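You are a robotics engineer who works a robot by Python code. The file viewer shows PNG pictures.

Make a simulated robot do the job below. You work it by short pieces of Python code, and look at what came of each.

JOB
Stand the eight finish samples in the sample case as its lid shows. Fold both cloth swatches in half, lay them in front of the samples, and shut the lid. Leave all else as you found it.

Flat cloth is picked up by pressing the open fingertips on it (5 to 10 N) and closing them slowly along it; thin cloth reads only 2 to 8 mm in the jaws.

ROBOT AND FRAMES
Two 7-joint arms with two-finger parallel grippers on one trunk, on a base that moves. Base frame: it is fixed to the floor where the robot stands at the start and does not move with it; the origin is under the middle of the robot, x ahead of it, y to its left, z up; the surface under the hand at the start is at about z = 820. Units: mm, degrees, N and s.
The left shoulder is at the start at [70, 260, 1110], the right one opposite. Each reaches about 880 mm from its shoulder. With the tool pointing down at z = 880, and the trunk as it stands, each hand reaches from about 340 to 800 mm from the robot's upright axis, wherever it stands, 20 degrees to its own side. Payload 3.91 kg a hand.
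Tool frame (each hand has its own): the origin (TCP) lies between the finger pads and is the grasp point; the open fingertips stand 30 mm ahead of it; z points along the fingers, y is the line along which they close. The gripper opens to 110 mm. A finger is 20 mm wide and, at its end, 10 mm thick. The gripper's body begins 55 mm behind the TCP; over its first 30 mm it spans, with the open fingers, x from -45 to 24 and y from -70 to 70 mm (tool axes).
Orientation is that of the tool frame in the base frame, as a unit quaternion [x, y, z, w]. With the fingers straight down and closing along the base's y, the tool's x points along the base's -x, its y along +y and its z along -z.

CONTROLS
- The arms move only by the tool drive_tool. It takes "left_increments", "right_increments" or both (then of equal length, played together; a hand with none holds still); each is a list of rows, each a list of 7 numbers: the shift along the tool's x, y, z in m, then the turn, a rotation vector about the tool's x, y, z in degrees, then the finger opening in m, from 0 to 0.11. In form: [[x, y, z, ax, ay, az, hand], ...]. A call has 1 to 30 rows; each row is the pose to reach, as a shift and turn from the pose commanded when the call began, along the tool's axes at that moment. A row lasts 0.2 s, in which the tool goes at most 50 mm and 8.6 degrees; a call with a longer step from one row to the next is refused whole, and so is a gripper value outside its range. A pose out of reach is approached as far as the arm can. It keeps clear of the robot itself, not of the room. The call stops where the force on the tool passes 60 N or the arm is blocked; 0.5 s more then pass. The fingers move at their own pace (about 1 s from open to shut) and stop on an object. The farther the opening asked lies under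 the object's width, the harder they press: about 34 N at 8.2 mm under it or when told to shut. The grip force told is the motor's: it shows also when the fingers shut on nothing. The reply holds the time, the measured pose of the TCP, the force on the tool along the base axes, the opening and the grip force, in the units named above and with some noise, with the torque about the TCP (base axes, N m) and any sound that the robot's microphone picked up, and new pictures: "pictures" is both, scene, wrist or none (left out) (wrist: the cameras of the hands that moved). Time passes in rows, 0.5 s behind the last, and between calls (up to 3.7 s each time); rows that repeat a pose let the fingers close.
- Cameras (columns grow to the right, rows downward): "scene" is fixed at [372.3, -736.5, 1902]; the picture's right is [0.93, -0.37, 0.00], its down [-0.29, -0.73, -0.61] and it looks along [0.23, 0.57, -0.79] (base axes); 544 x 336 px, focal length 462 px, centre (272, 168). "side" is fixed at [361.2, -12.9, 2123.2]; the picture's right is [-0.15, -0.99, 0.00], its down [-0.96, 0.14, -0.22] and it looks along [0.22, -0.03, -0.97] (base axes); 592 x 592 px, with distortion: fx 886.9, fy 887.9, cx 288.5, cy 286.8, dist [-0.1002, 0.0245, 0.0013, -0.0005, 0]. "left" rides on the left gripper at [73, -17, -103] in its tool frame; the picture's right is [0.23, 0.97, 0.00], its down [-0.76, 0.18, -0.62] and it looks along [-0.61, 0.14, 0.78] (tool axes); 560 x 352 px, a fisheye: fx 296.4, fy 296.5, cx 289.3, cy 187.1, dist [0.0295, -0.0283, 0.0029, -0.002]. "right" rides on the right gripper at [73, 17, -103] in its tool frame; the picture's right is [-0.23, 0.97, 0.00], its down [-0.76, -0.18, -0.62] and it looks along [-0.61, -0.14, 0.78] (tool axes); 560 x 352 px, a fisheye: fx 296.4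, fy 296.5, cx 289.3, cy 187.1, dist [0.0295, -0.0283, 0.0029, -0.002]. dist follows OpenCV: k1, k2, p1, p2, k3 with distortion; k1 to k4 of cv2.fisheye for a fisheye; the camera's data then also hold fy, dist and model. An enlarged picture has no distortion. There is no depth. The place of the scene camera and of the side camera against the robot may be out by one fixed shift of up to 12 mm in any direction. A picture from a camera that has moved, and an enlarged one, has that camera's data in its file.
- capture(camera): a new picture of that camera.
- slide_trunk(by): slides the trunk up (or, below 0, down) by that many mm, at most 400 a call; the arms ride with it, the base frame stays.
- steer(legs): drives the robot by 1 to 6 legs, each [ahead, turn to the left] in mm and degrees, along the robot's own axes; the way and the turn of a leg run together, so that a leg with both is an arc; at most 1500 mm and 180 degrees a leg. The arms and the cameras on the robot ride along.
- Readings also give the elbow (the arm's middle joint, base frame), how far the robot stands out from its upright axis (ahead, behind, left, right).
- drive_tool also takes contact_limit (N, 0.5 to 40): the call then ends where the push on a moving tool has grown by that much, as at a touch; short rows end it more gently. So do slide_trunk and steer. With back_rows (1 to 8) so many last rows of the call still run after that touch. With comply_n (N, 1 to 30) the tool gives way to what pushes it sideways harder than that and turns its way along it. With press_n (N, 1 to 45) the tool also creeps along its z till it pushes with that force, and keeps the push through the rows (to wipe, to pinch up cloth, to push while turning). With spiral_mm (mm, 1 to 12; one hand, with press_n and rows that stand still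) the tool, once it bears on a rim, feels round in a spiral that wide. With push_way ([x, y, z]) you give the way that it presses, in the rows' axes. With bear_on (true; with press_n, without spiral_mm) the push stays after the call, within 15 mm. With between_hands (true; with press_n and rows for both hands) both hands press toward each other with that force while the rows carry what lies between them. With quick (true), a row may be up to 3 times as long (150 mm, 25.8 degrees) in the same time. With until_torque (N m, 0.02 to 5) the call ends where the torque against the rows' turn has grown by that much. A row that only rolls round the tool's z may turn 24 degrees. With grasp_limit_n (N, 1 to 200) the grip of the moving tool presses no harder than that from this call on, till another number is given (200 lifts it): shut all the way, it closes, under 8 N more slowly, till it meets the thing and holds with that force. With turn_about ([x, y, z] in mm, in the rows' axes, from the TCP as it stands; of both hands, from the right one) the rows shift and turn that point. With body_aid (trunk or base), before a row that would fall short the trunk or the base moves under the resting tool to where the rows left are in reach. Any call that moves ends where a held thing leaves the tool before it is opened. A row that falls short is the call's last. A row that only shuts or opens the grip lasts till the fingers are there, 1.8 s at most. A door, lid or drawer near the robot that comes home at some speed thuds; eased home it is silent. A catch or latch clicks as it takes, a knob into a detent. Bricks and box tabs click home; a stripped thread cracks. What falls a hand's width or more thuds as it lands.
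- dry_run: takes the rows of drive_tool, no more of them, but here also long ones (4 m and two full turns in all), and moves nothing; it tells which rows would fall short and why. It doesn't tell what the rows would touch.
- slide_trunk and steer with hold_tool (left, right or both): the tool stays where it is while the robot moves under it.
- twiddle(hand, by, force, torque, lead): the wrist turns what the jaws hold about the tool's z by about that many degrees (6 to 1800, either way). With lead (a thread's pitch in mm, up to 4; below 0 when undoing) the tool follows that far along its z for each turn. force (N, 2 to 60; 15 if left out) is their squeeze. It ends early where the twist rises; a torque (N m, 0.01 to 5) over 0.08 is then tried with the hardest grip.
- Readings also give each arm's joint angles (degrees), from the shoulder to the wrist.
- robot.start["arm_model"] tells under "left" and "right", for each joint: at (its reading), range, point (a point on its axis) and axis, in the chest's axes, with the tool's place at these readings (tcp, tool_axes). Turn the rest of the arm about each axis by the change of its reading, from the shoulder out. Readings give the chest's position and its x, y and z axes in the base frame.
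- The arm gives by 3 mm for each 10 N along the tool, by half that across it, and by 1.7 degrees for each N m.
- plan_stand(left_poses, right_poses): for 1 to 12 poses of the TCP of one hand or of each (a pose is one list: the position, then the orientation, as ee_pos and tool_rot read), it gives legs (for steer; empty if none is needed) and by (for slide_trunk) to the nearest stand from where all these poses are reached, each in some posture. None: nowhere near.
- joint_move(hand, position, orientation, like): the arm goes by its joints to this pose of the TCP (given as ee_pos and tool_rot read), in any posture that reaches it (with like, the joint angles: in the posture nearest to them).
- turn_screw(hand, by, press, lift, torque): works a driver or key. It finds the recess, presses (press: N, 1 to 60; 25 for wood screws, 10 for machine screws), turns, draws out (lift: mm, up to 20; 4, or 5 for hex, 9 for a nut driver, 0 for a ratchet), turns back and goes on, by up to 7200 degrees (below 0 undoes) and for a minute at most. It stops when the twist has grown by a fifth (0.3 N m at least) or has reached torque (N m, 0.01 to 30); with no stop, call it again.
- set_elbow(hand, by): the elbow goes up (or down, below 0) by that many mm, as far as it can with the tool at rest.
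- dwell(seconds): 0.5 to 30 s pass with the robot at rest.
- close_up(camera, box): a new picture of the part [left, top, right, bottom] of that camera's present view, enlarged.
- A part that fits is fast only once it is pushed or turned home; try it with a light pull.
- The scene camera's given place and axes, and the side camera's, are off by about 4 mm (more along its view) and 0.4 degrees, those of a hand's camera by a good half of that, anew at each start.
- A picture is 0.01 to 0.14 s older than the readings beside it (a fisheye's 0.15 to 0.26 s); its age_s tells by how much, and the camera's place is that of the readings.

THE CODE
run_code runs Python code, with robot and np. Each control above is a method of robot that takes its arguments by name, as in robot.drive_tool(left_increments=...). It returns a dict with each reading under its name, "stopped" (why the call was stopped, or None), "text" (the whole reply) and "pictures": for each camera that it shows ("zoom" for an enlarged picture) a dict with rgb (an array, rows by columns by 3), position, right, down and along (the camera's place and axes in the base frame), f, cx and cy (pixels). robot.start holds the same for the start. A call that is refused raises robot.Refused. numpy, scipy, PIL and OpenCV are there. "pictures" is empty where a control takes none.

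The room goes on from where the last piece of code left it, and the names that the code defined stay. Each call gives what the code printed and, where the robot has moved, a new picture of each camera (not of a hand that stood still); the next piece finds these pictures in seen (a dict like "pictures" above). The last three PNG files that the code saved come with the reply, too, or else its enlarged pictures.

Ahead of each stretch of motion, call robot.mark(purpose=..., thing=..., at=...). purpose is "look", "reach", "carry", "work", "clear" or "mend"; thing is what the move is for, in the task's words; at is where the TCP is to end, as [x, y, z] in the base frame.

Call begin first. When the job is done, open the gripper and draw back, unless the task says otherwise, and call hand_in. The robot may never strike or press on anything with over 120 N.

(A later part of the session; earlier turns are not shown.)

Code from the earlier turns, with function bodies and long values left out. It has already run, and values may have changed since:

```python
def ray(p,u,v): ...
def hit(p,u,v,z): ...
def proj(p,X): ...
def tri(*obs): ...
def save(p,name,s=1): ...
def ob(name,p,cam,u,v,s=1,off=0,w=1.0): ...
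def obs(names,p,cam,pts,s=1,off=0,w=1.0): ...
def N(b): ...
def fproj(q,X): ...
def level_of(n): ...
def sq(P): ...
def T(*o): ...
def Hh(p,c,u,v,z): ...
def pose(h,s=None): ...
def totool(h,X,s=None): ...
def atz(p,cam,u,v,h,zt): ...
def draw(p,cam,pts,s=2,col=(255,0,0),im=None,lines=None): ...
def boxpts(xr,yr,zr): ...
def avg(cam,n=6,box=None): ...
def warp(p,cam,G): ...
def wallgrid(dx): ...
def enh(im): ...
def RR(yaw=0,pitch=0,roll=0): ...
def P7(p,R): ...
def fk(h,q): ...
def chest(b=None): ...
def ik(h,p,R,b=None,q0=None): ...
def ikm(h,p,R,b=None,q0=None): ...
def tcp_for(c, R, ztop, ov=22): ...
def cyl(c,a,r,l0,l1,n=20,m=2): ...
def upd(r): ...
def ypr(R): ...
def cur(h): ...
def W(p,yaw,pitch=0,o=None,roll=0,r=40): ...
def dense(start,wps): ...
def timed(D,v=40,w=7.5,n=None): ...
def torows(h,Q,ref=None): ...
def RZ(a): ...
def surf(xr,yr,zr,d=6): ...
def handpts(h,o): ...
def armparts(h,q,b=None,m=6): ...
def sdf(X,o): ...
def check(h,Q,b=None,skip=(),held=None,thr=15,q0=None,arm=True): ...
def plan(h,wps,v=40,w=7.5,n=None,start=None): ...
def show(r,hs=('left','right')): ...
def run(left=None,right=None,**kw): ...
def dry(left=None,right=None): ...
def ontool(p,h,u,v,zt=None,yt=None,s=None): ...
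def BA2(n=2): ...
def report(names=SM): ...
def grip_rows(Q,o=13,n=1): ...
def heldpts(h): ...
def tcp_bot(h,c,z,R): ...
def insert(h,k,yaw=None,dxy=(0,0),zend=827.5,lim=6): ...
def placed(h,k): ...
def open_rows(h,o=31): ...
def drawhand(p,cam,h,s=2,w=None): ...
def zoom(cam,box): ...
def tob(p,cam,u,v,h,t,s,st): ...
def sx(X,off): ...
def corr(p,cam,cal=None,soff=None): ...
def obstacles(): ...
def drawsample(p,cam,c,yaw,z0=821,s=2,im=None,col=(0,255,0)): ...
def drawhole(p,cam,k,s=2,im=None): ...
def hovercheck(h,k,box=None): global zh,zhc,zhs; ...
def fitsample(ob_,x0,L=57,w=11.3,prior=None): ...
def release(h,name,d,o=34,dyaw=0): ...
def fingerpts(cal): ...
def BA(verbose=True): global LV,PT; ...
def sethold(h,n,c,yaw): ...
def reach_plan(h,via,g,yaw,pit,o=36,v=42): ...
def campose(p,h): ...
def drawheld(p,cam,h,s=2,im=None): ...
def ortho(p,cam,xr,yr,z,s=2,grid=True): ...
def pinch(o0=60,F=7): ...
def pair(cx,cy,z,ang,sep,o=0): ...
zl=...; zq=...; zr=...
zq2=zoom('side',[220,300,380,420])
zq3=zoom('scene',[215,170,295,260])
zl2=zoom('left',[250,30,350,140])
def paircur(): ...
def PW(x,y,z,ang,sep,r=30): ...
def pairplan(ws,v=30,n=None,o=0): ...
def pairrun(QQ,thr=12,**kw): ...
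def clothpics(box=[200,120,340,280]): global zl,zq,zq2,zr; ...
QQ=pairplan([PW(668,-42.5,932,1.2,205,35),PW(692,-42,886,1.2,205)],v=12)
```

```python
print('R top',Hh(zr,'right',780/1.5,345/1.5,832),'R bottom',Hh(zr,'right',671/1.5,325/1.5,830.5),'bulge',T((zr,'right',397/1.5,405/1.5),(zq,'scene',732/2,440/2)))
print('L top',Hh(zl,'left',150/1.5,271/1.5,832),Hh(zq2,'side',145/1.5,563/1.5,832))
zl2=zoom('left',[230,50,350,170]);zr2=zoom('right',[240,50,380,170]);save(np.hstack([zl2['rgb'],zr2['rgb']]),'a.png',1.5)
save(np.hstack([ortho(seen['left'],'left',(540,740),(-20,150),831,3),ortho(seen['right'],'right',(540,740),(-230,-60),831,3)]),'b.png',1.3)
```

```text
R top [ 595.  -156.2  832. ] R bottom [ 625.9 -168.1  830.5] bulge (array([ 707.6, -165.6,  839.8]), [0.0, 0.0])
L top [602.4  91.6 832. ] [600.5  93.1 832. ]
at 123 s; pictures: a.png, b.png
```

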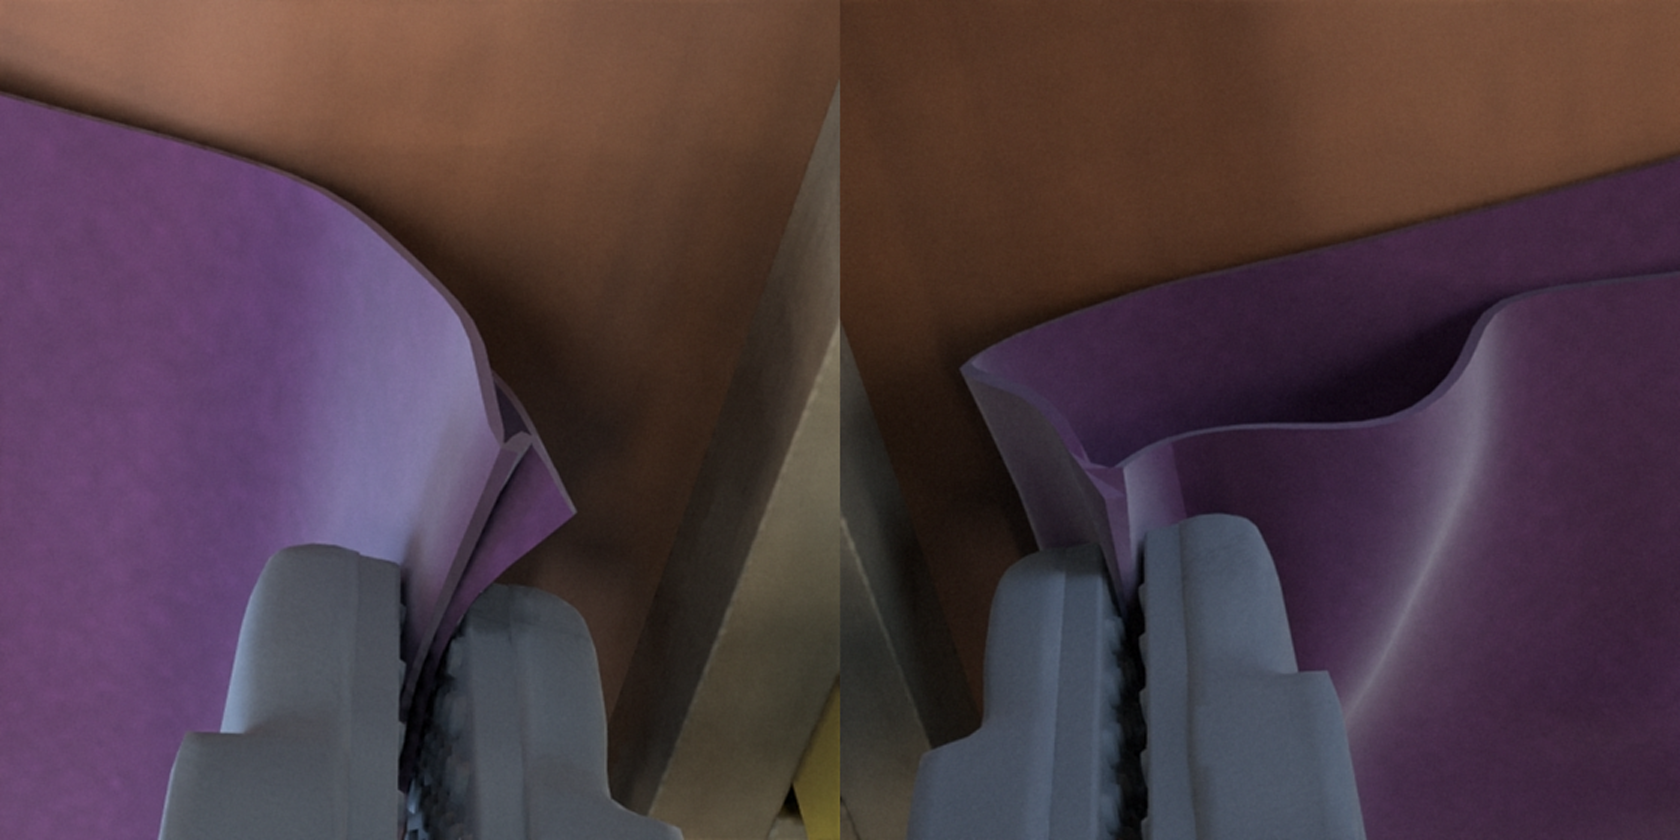

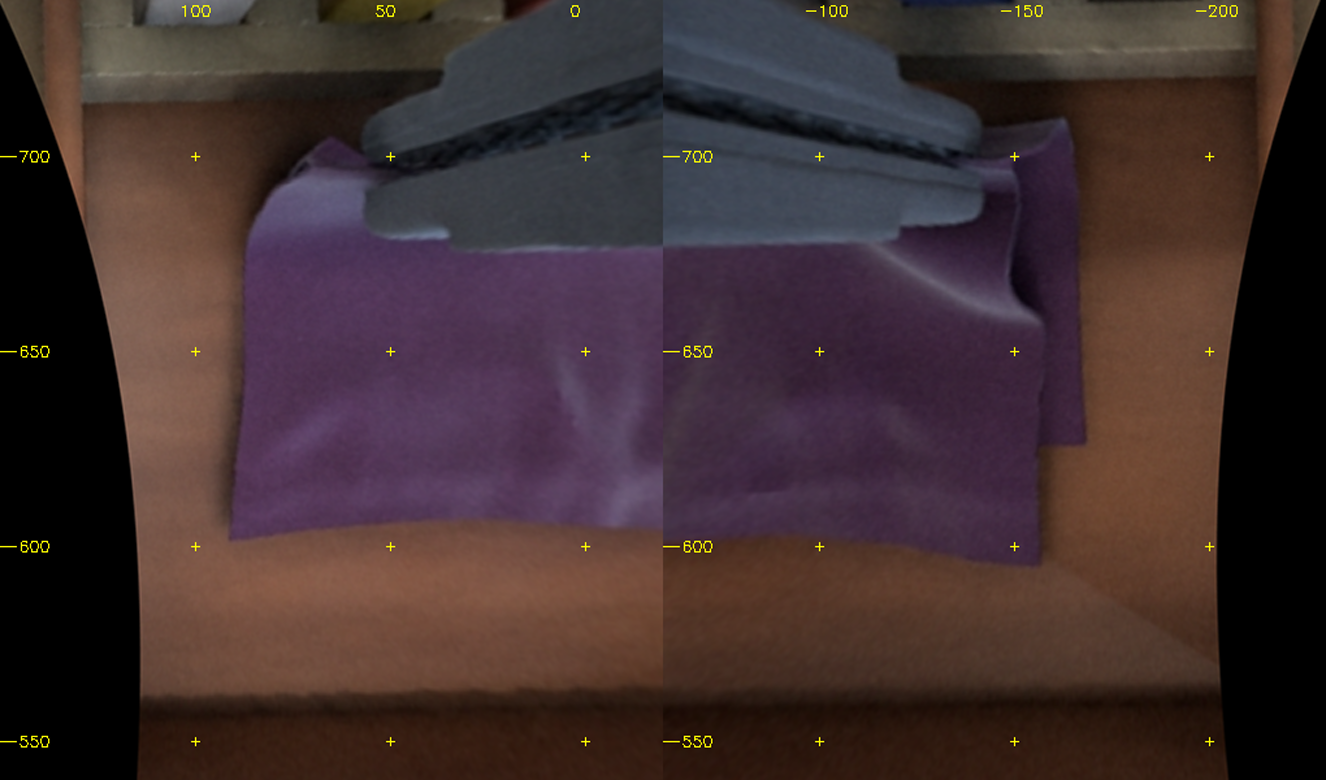

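```python
robot.mark(purpose='mend',thing='purple cloth swatch',at=[588,-43,868])
QQ=pairplan([PW(694,-42,950,1.2,204,25),PW(706,-42,980,1.2,204)],v=16)
r=pairrun(QQ);clothpics()
```

```text
left rows 8 joint margin (12, 2, 6) near: {}
right rows 8 joint margin (13, 3, 7) near: {}
t 124.7 stopped: None
  left [703.7, 60.9, 981.0] [-89.    0.2  -0. ] F [-0.1, -2.0, -0.4] w 3.6 gf 5.3 q [119.0, -10.0, -118.8, 67.0, -69.6, 39.2, 101.0]
  right [708.7, -143.4, 980.8] [91.3 -0.1 -0.2] F [-0.6, 2.0, 0.2] w 2.2 gf 33.8 q [116.9, 7.4, -130.9, 58.9, -71.9, 41.3, 23.9]
  ["left joints allow a turn about the tool's z of: [300.0, -70.0]", "right joints allow a turn about the tool's z of: [150.0, -210.0]"]
at 126 s; pictures: scene, right, left, side, a.png, b.png, c.png
```

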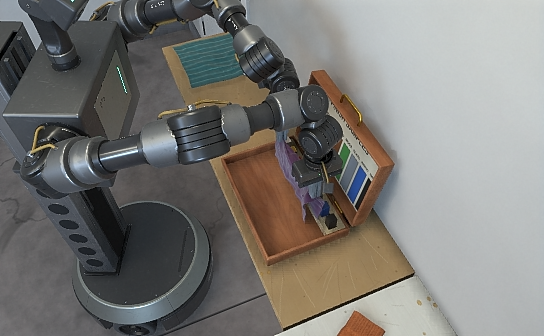

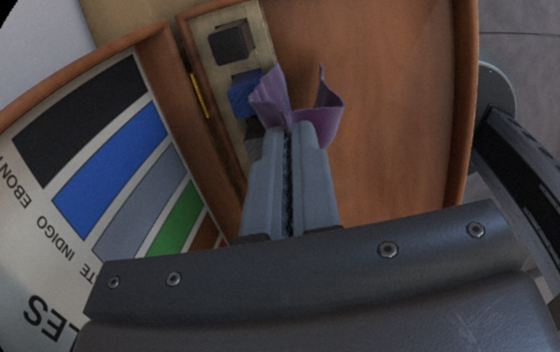

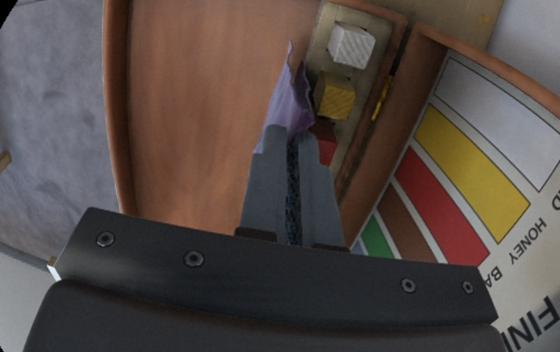

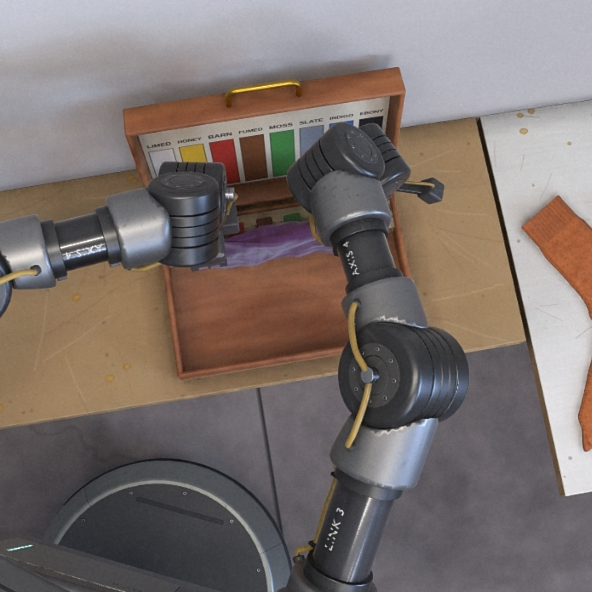

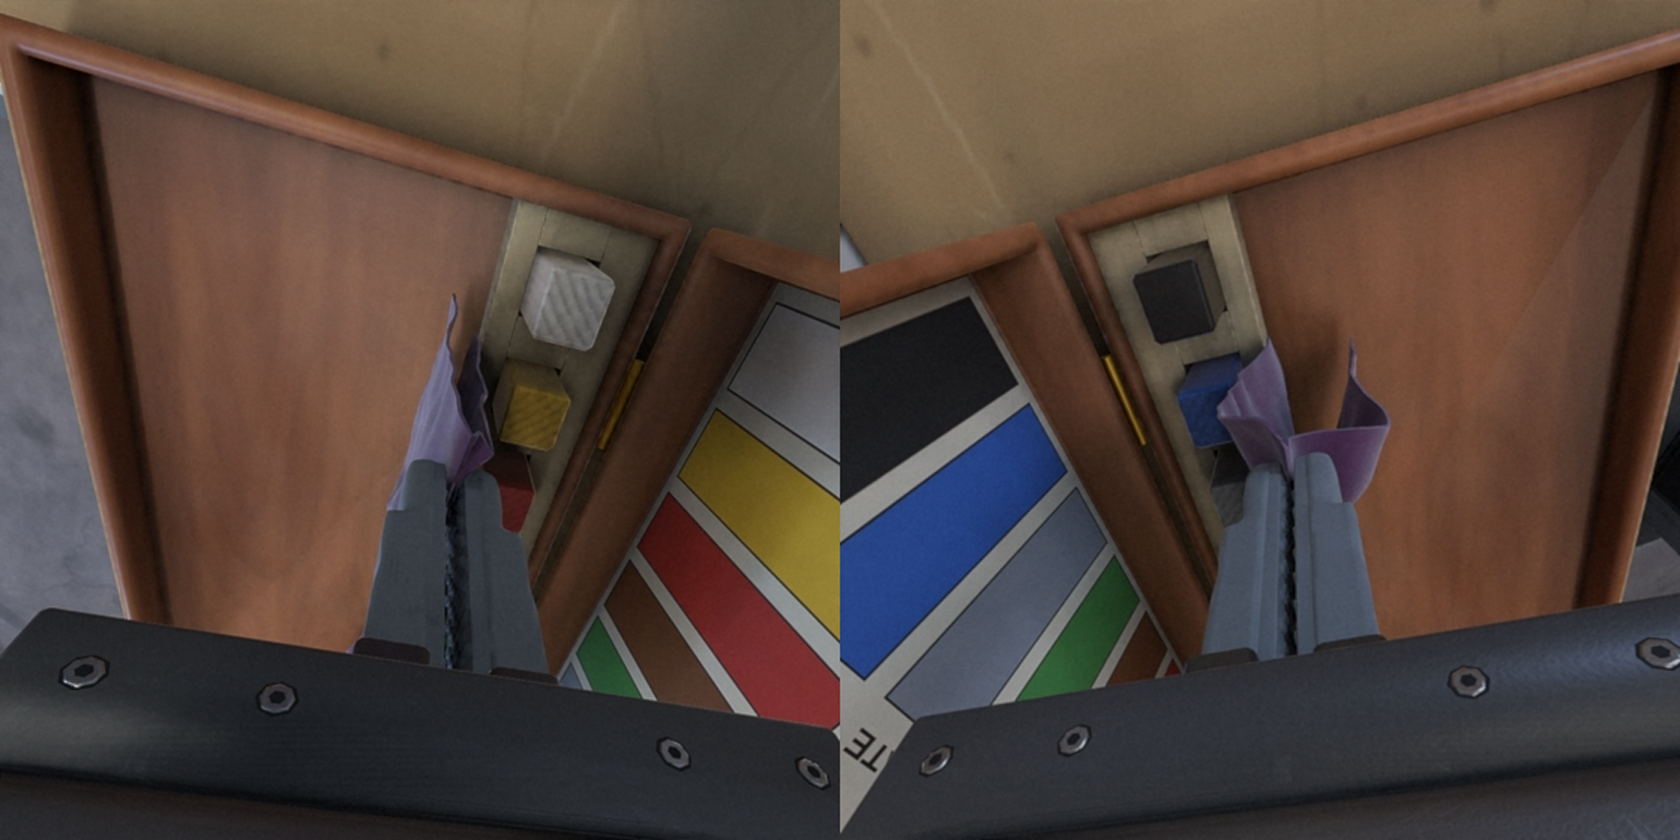

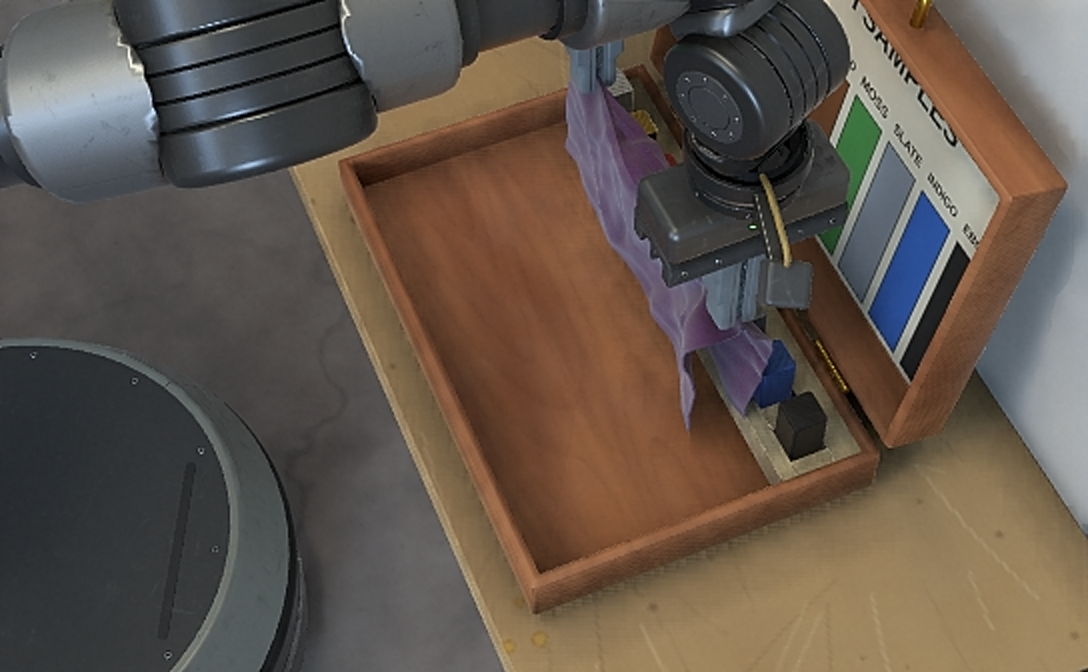

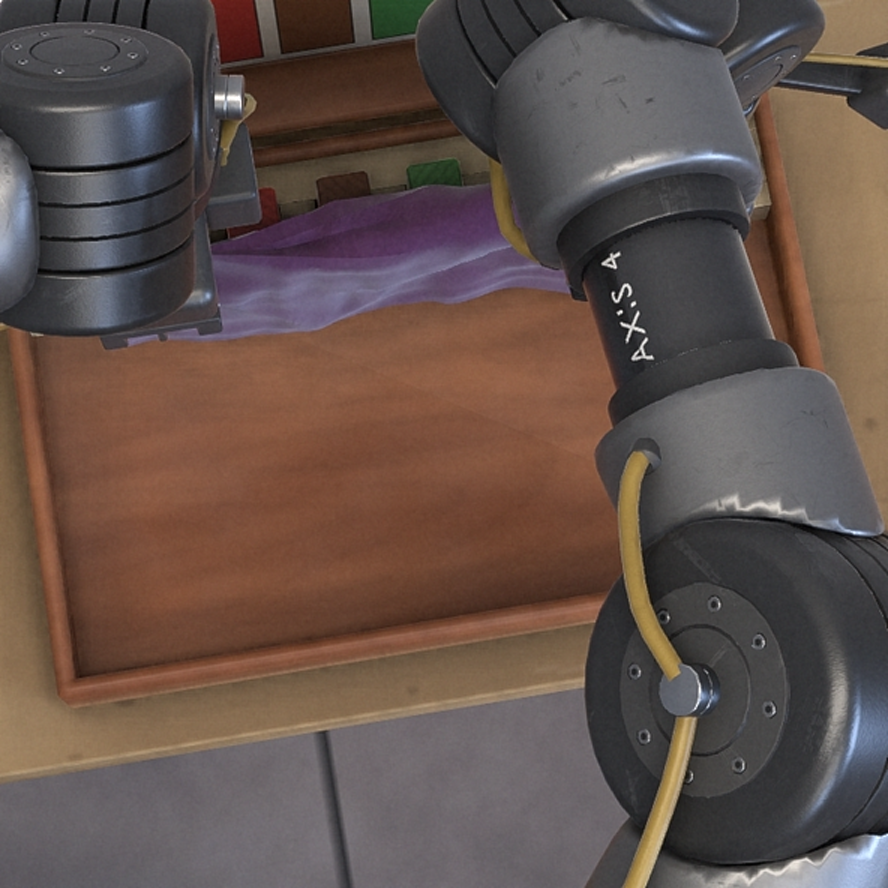

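```python
print(T((zr,'right',512/1.5,338/1.5),(zq,'scene',689/2,436/2)),T((zr,'right',430/1.5,338/1.5),(zq,'scene',745/2,415/2)))
QQ=pairplan([PW(702,-42,964,1.2,204,10),PW(668,-42.5,948,1.2,204,20),PW(645,-43,930,1.2,204)],v=10)
r=pairrun(QQ);clothpics()
```

```text
(array([ 682.5, -151.8,  840.4]), [1.3, 1.3]) (array([ 715.8, -163.5,  861.8]), [0.1, 0.1])
left rows 10 joint margin (12, 2, 0) near: {}
right rows 10 joint margin (14, 3, 0) near: {}
t 128.5 stopped: None
  left [643.2, 58.9, 929.4] [-88.5   0.2  -0. ] F [0.6, -1.2, -0.1] w 3.6 gf 5.2 q [114.7, -8.9, -113.0, 81.0, -66.9, 28.2, 115.4]
  right [646.7, -145.3, 930.0] [91.3  0.2  0.3] F [-0.4, 1.5, 0.6] w 2.2 gf 34.3 q [115.1, 20.3, -122.9, 82.3, -69.7, 26.7, 35.3]
  ["left joints allow a turn about the tool's z of: [170.0, -60.0]", "right joints allow a turn about the tool's z of: [140.0, -220.0]"]
at 129 s; pictures: scene, right, left, side, a.png, b.png, c.png
```

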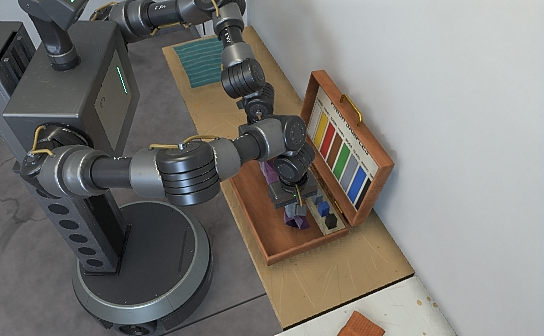

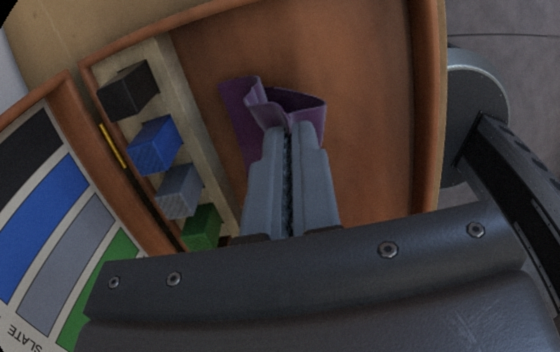

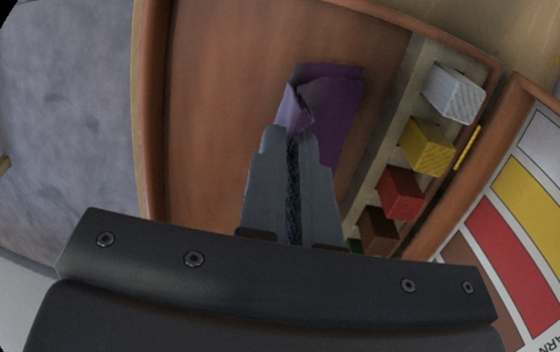

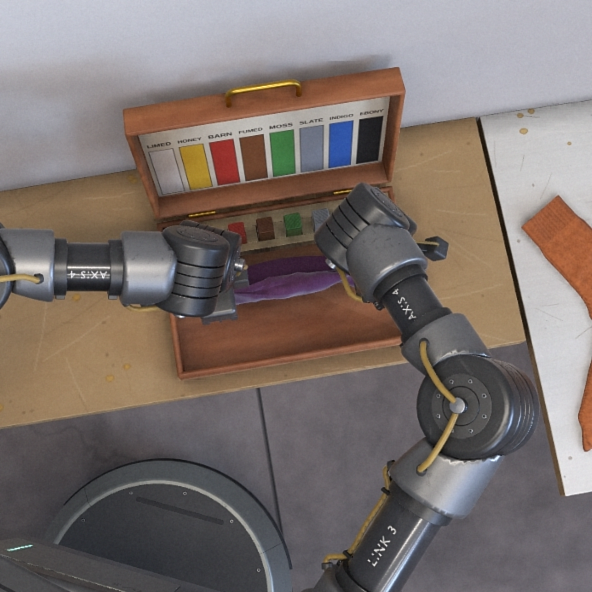

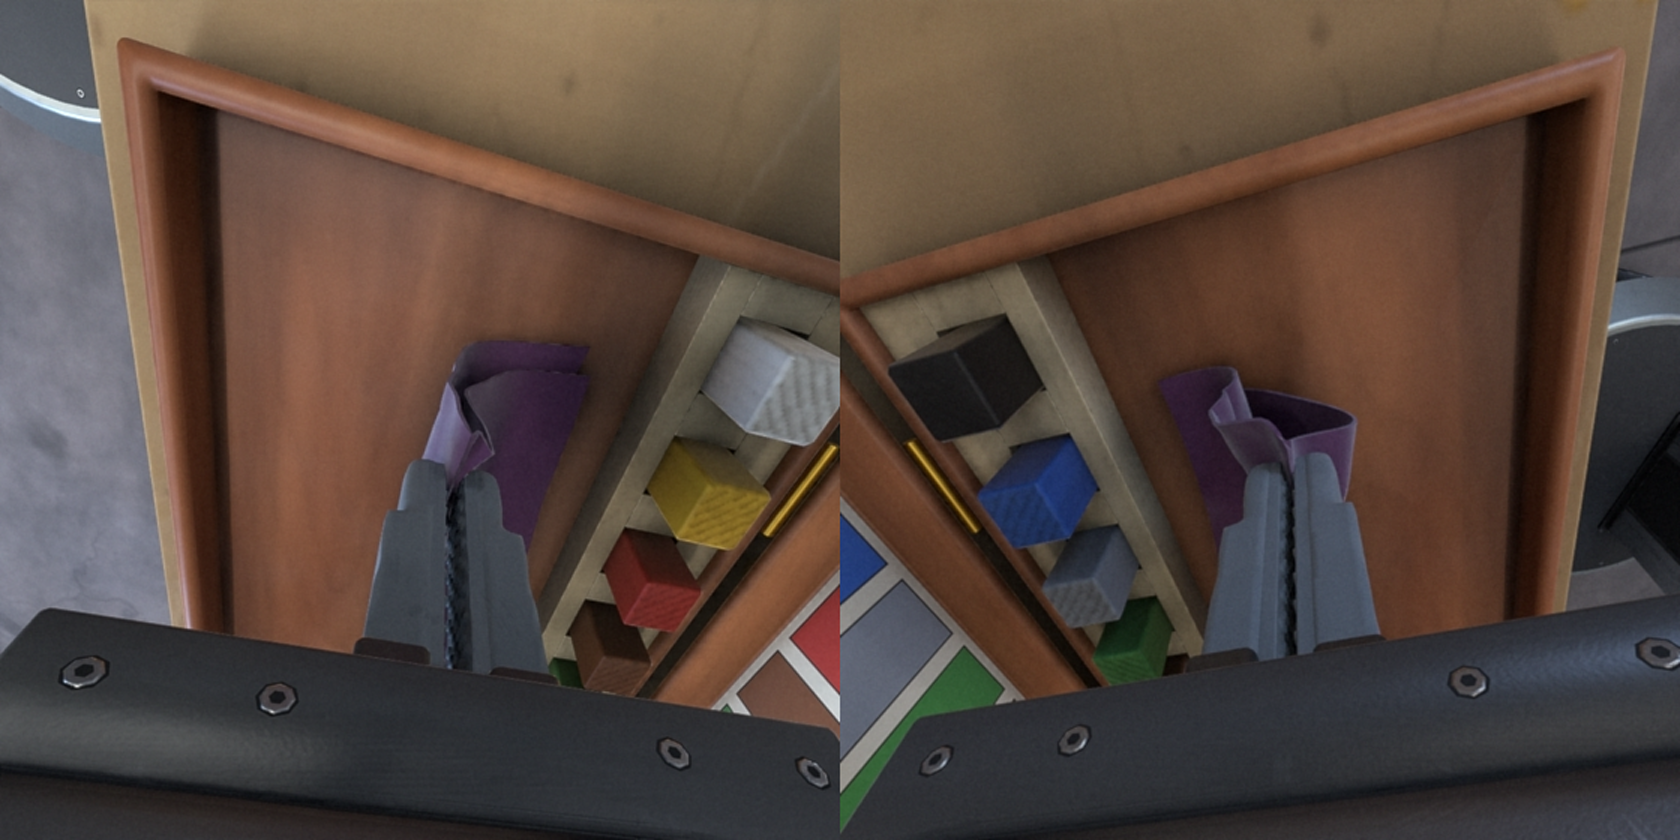

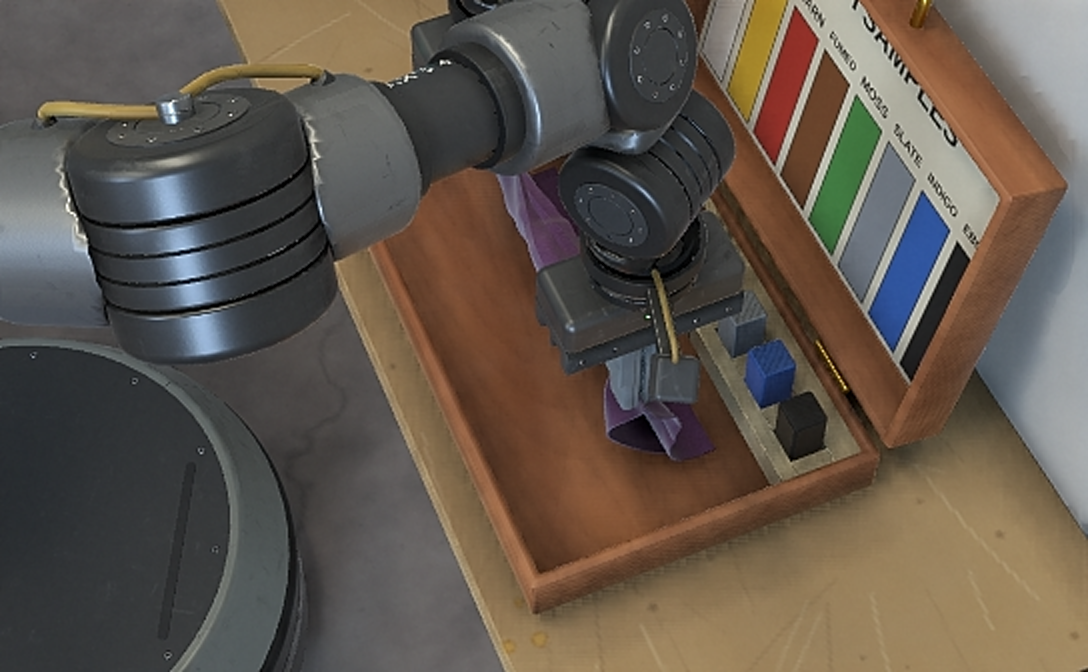

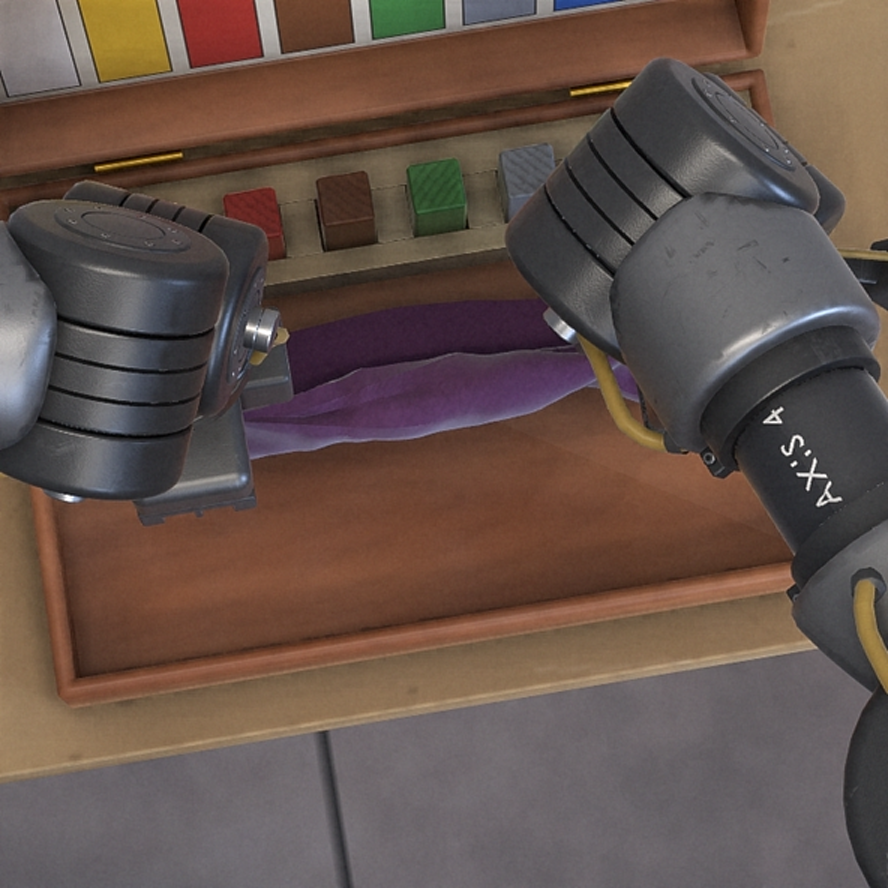

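```python
print('L',Hh(zl,'left',587/1.5,347/1.5,830),Hh(zl,'left',589/1.5,376/1.5,832),'R',Hh(zr,'right',317/1.5,382/1.5,832))
QQ=pairplan([PW(606,-43.5,896,1.2,204,20),PW(590,-44,871,1.2,204)],v=11)
r=pairrun(QQ);clothpics()
```

```text
L [689.8  92.7 830. ] [694.3  83.5 832. ] R [ 697.7 -163.2  832. ]
left rows 9 joint margin (11, 2, 7) near: {('tip', 'floor'): (11.0, 8)}
right rows 9 joint margin (19, 5, 0) near: {('tip', 'floor'): (11.0, 8)}
t 130.6 stopped: None
  left [587.7, 57.9, 870.7] [-89.1   0.2  -0. ] F [0.5, -1.5, 0.1] w 3.6 gf 5.7 q [109.0, -11.2, -111.8, 89.2, -64.5, 19.0, 125.2]
  right [591.8, -146.1, 870.4] [91.3  0.2 -0.1] F [-0.4, 0.8, 0.7] w 2.2 gf 34.3 q [110.7, 28.7, -121.6, 97.8, -66.4, 15.1, 42.8]
  ["left joints allow a turn about the tool's z of: [160.0, -50.0]", "right joints allow a turn about the tool's z of: [130.0, -220.0]"]
at 131 s; pictures: scene, right, left, side, a.png, b.png, c.png
```

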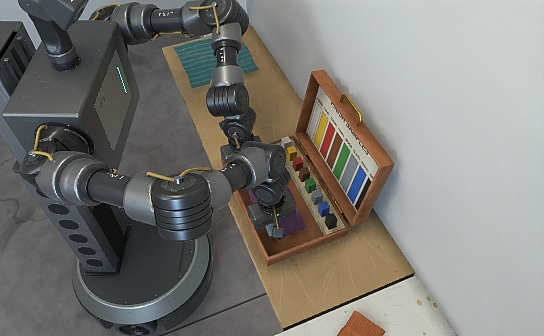

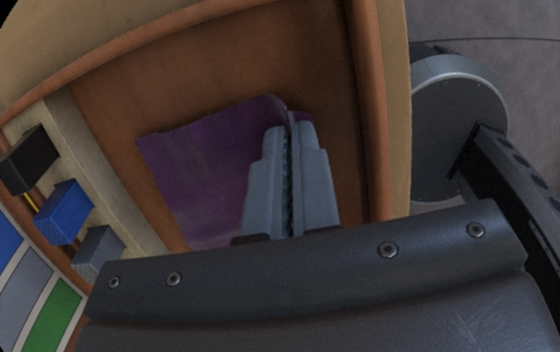

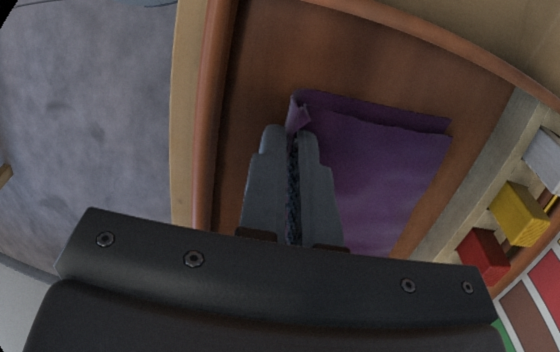

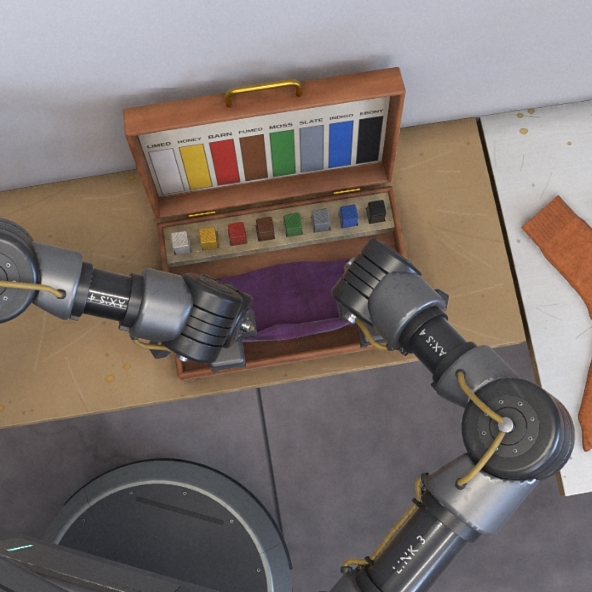

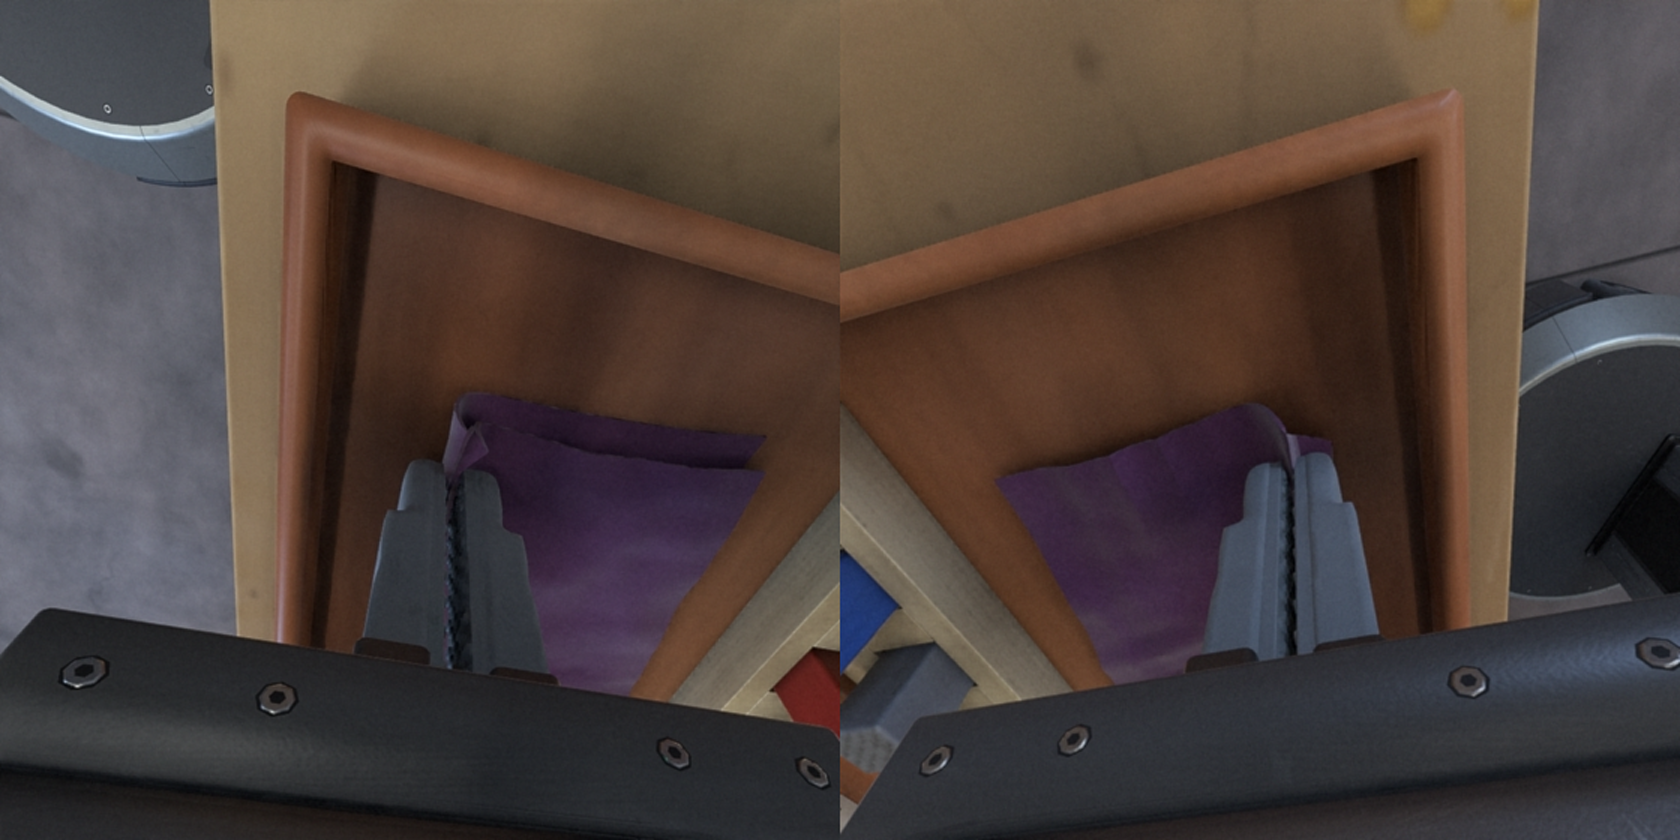

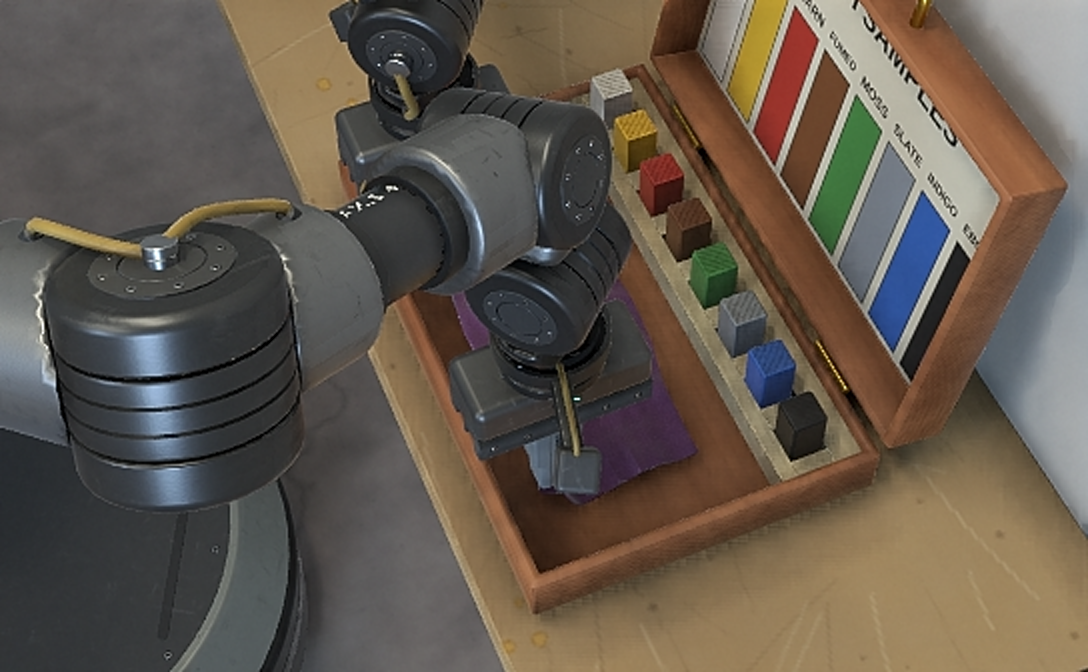

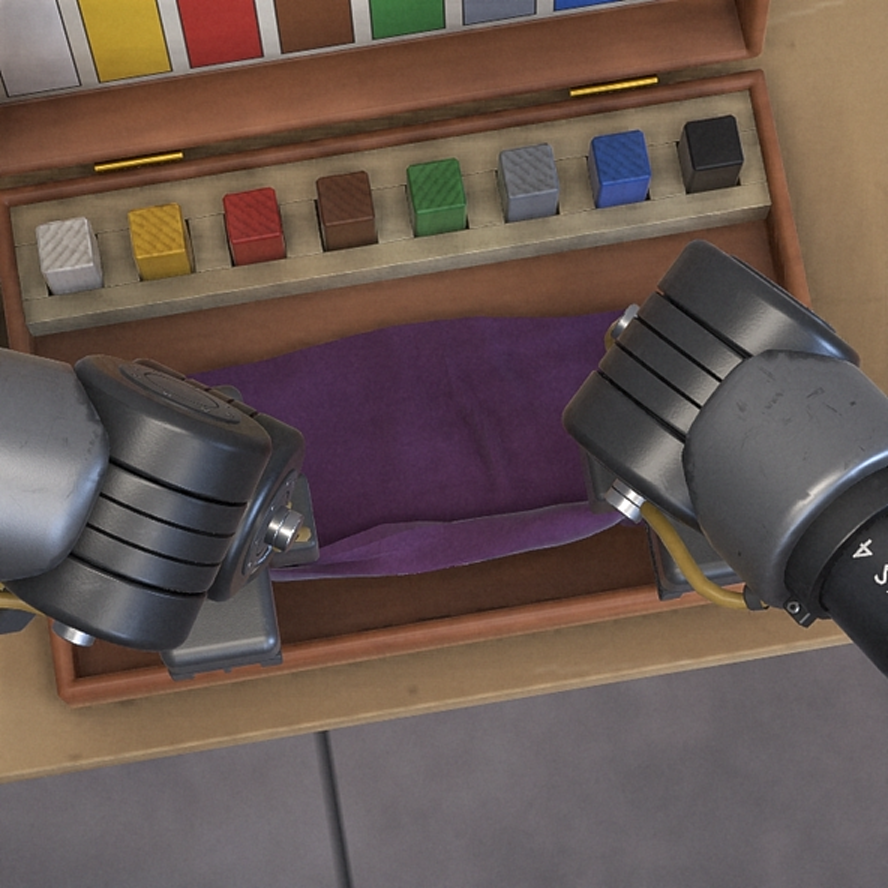

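```python
def pairrows(ws):
    out={}
    for h,s in(('left',1),('right',-1)):
        out[h]=np.array([[*(np.array(c[:3])+RZ(c[3])@[0,s*c[4]/2,0]),c[3]-s*90,0,0,c[5]] for c in ws])
    return out
robot.mark(purpose='clear',thing='purple cloth swatch',at=[600,-20,965])
QQ=pairrows([(590,-44,871,1.2,204,15),(586,-44,873,1.2,204,15),(580,-44,879,1.2,204,15),(577,-44,890,1.2,204,15),(573,-44,905,1.2,204,18),(578,-40,930,1.2,204,34),(590,-30,955,1.2,204,50),(600,-20,965,1.2,204,60)])
r=pairrun(QQ);clothpics()
```

```text
left rows 8 joint margin (11, 2, 0) near: {('tip', 'floor'): (11.0, 0), ('tip', 'caseF'): (4.9, 3)}
right rows 8 joint margin (20, 3, 7) near: {('tip', 'floor'): (11.0, 0), ('tip', 'caseF'): (4.9, 3)}
t 132.7 stopped: None
  left [597.4, 81.2, 966.2] [-88.5  -0.2   0.1] F [0.1, 0.0, 0.0] w 59.6 gf 0.2 q [119.2, -6.0, -106.3, 92.8, -69.2, 28.1, 124.4]
  right [602.5, -121.4, 964.8] [90.9 -0.2 -0.1] F [-0.6, 0.2, 0.0] w 60.0 gf 0.2 q [120.3, 25.1, -118.3, 96.8, -72.5, 25.0, 44.6]
  ["left joints allow a turn about the tool's z of: [220.0, -50.0]", "right joints allow a turn about the tool's z of: [130.0, -220.0]"]
at 133 s; pictures: scene, right, left, side, a.png, b.png, c.png
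```

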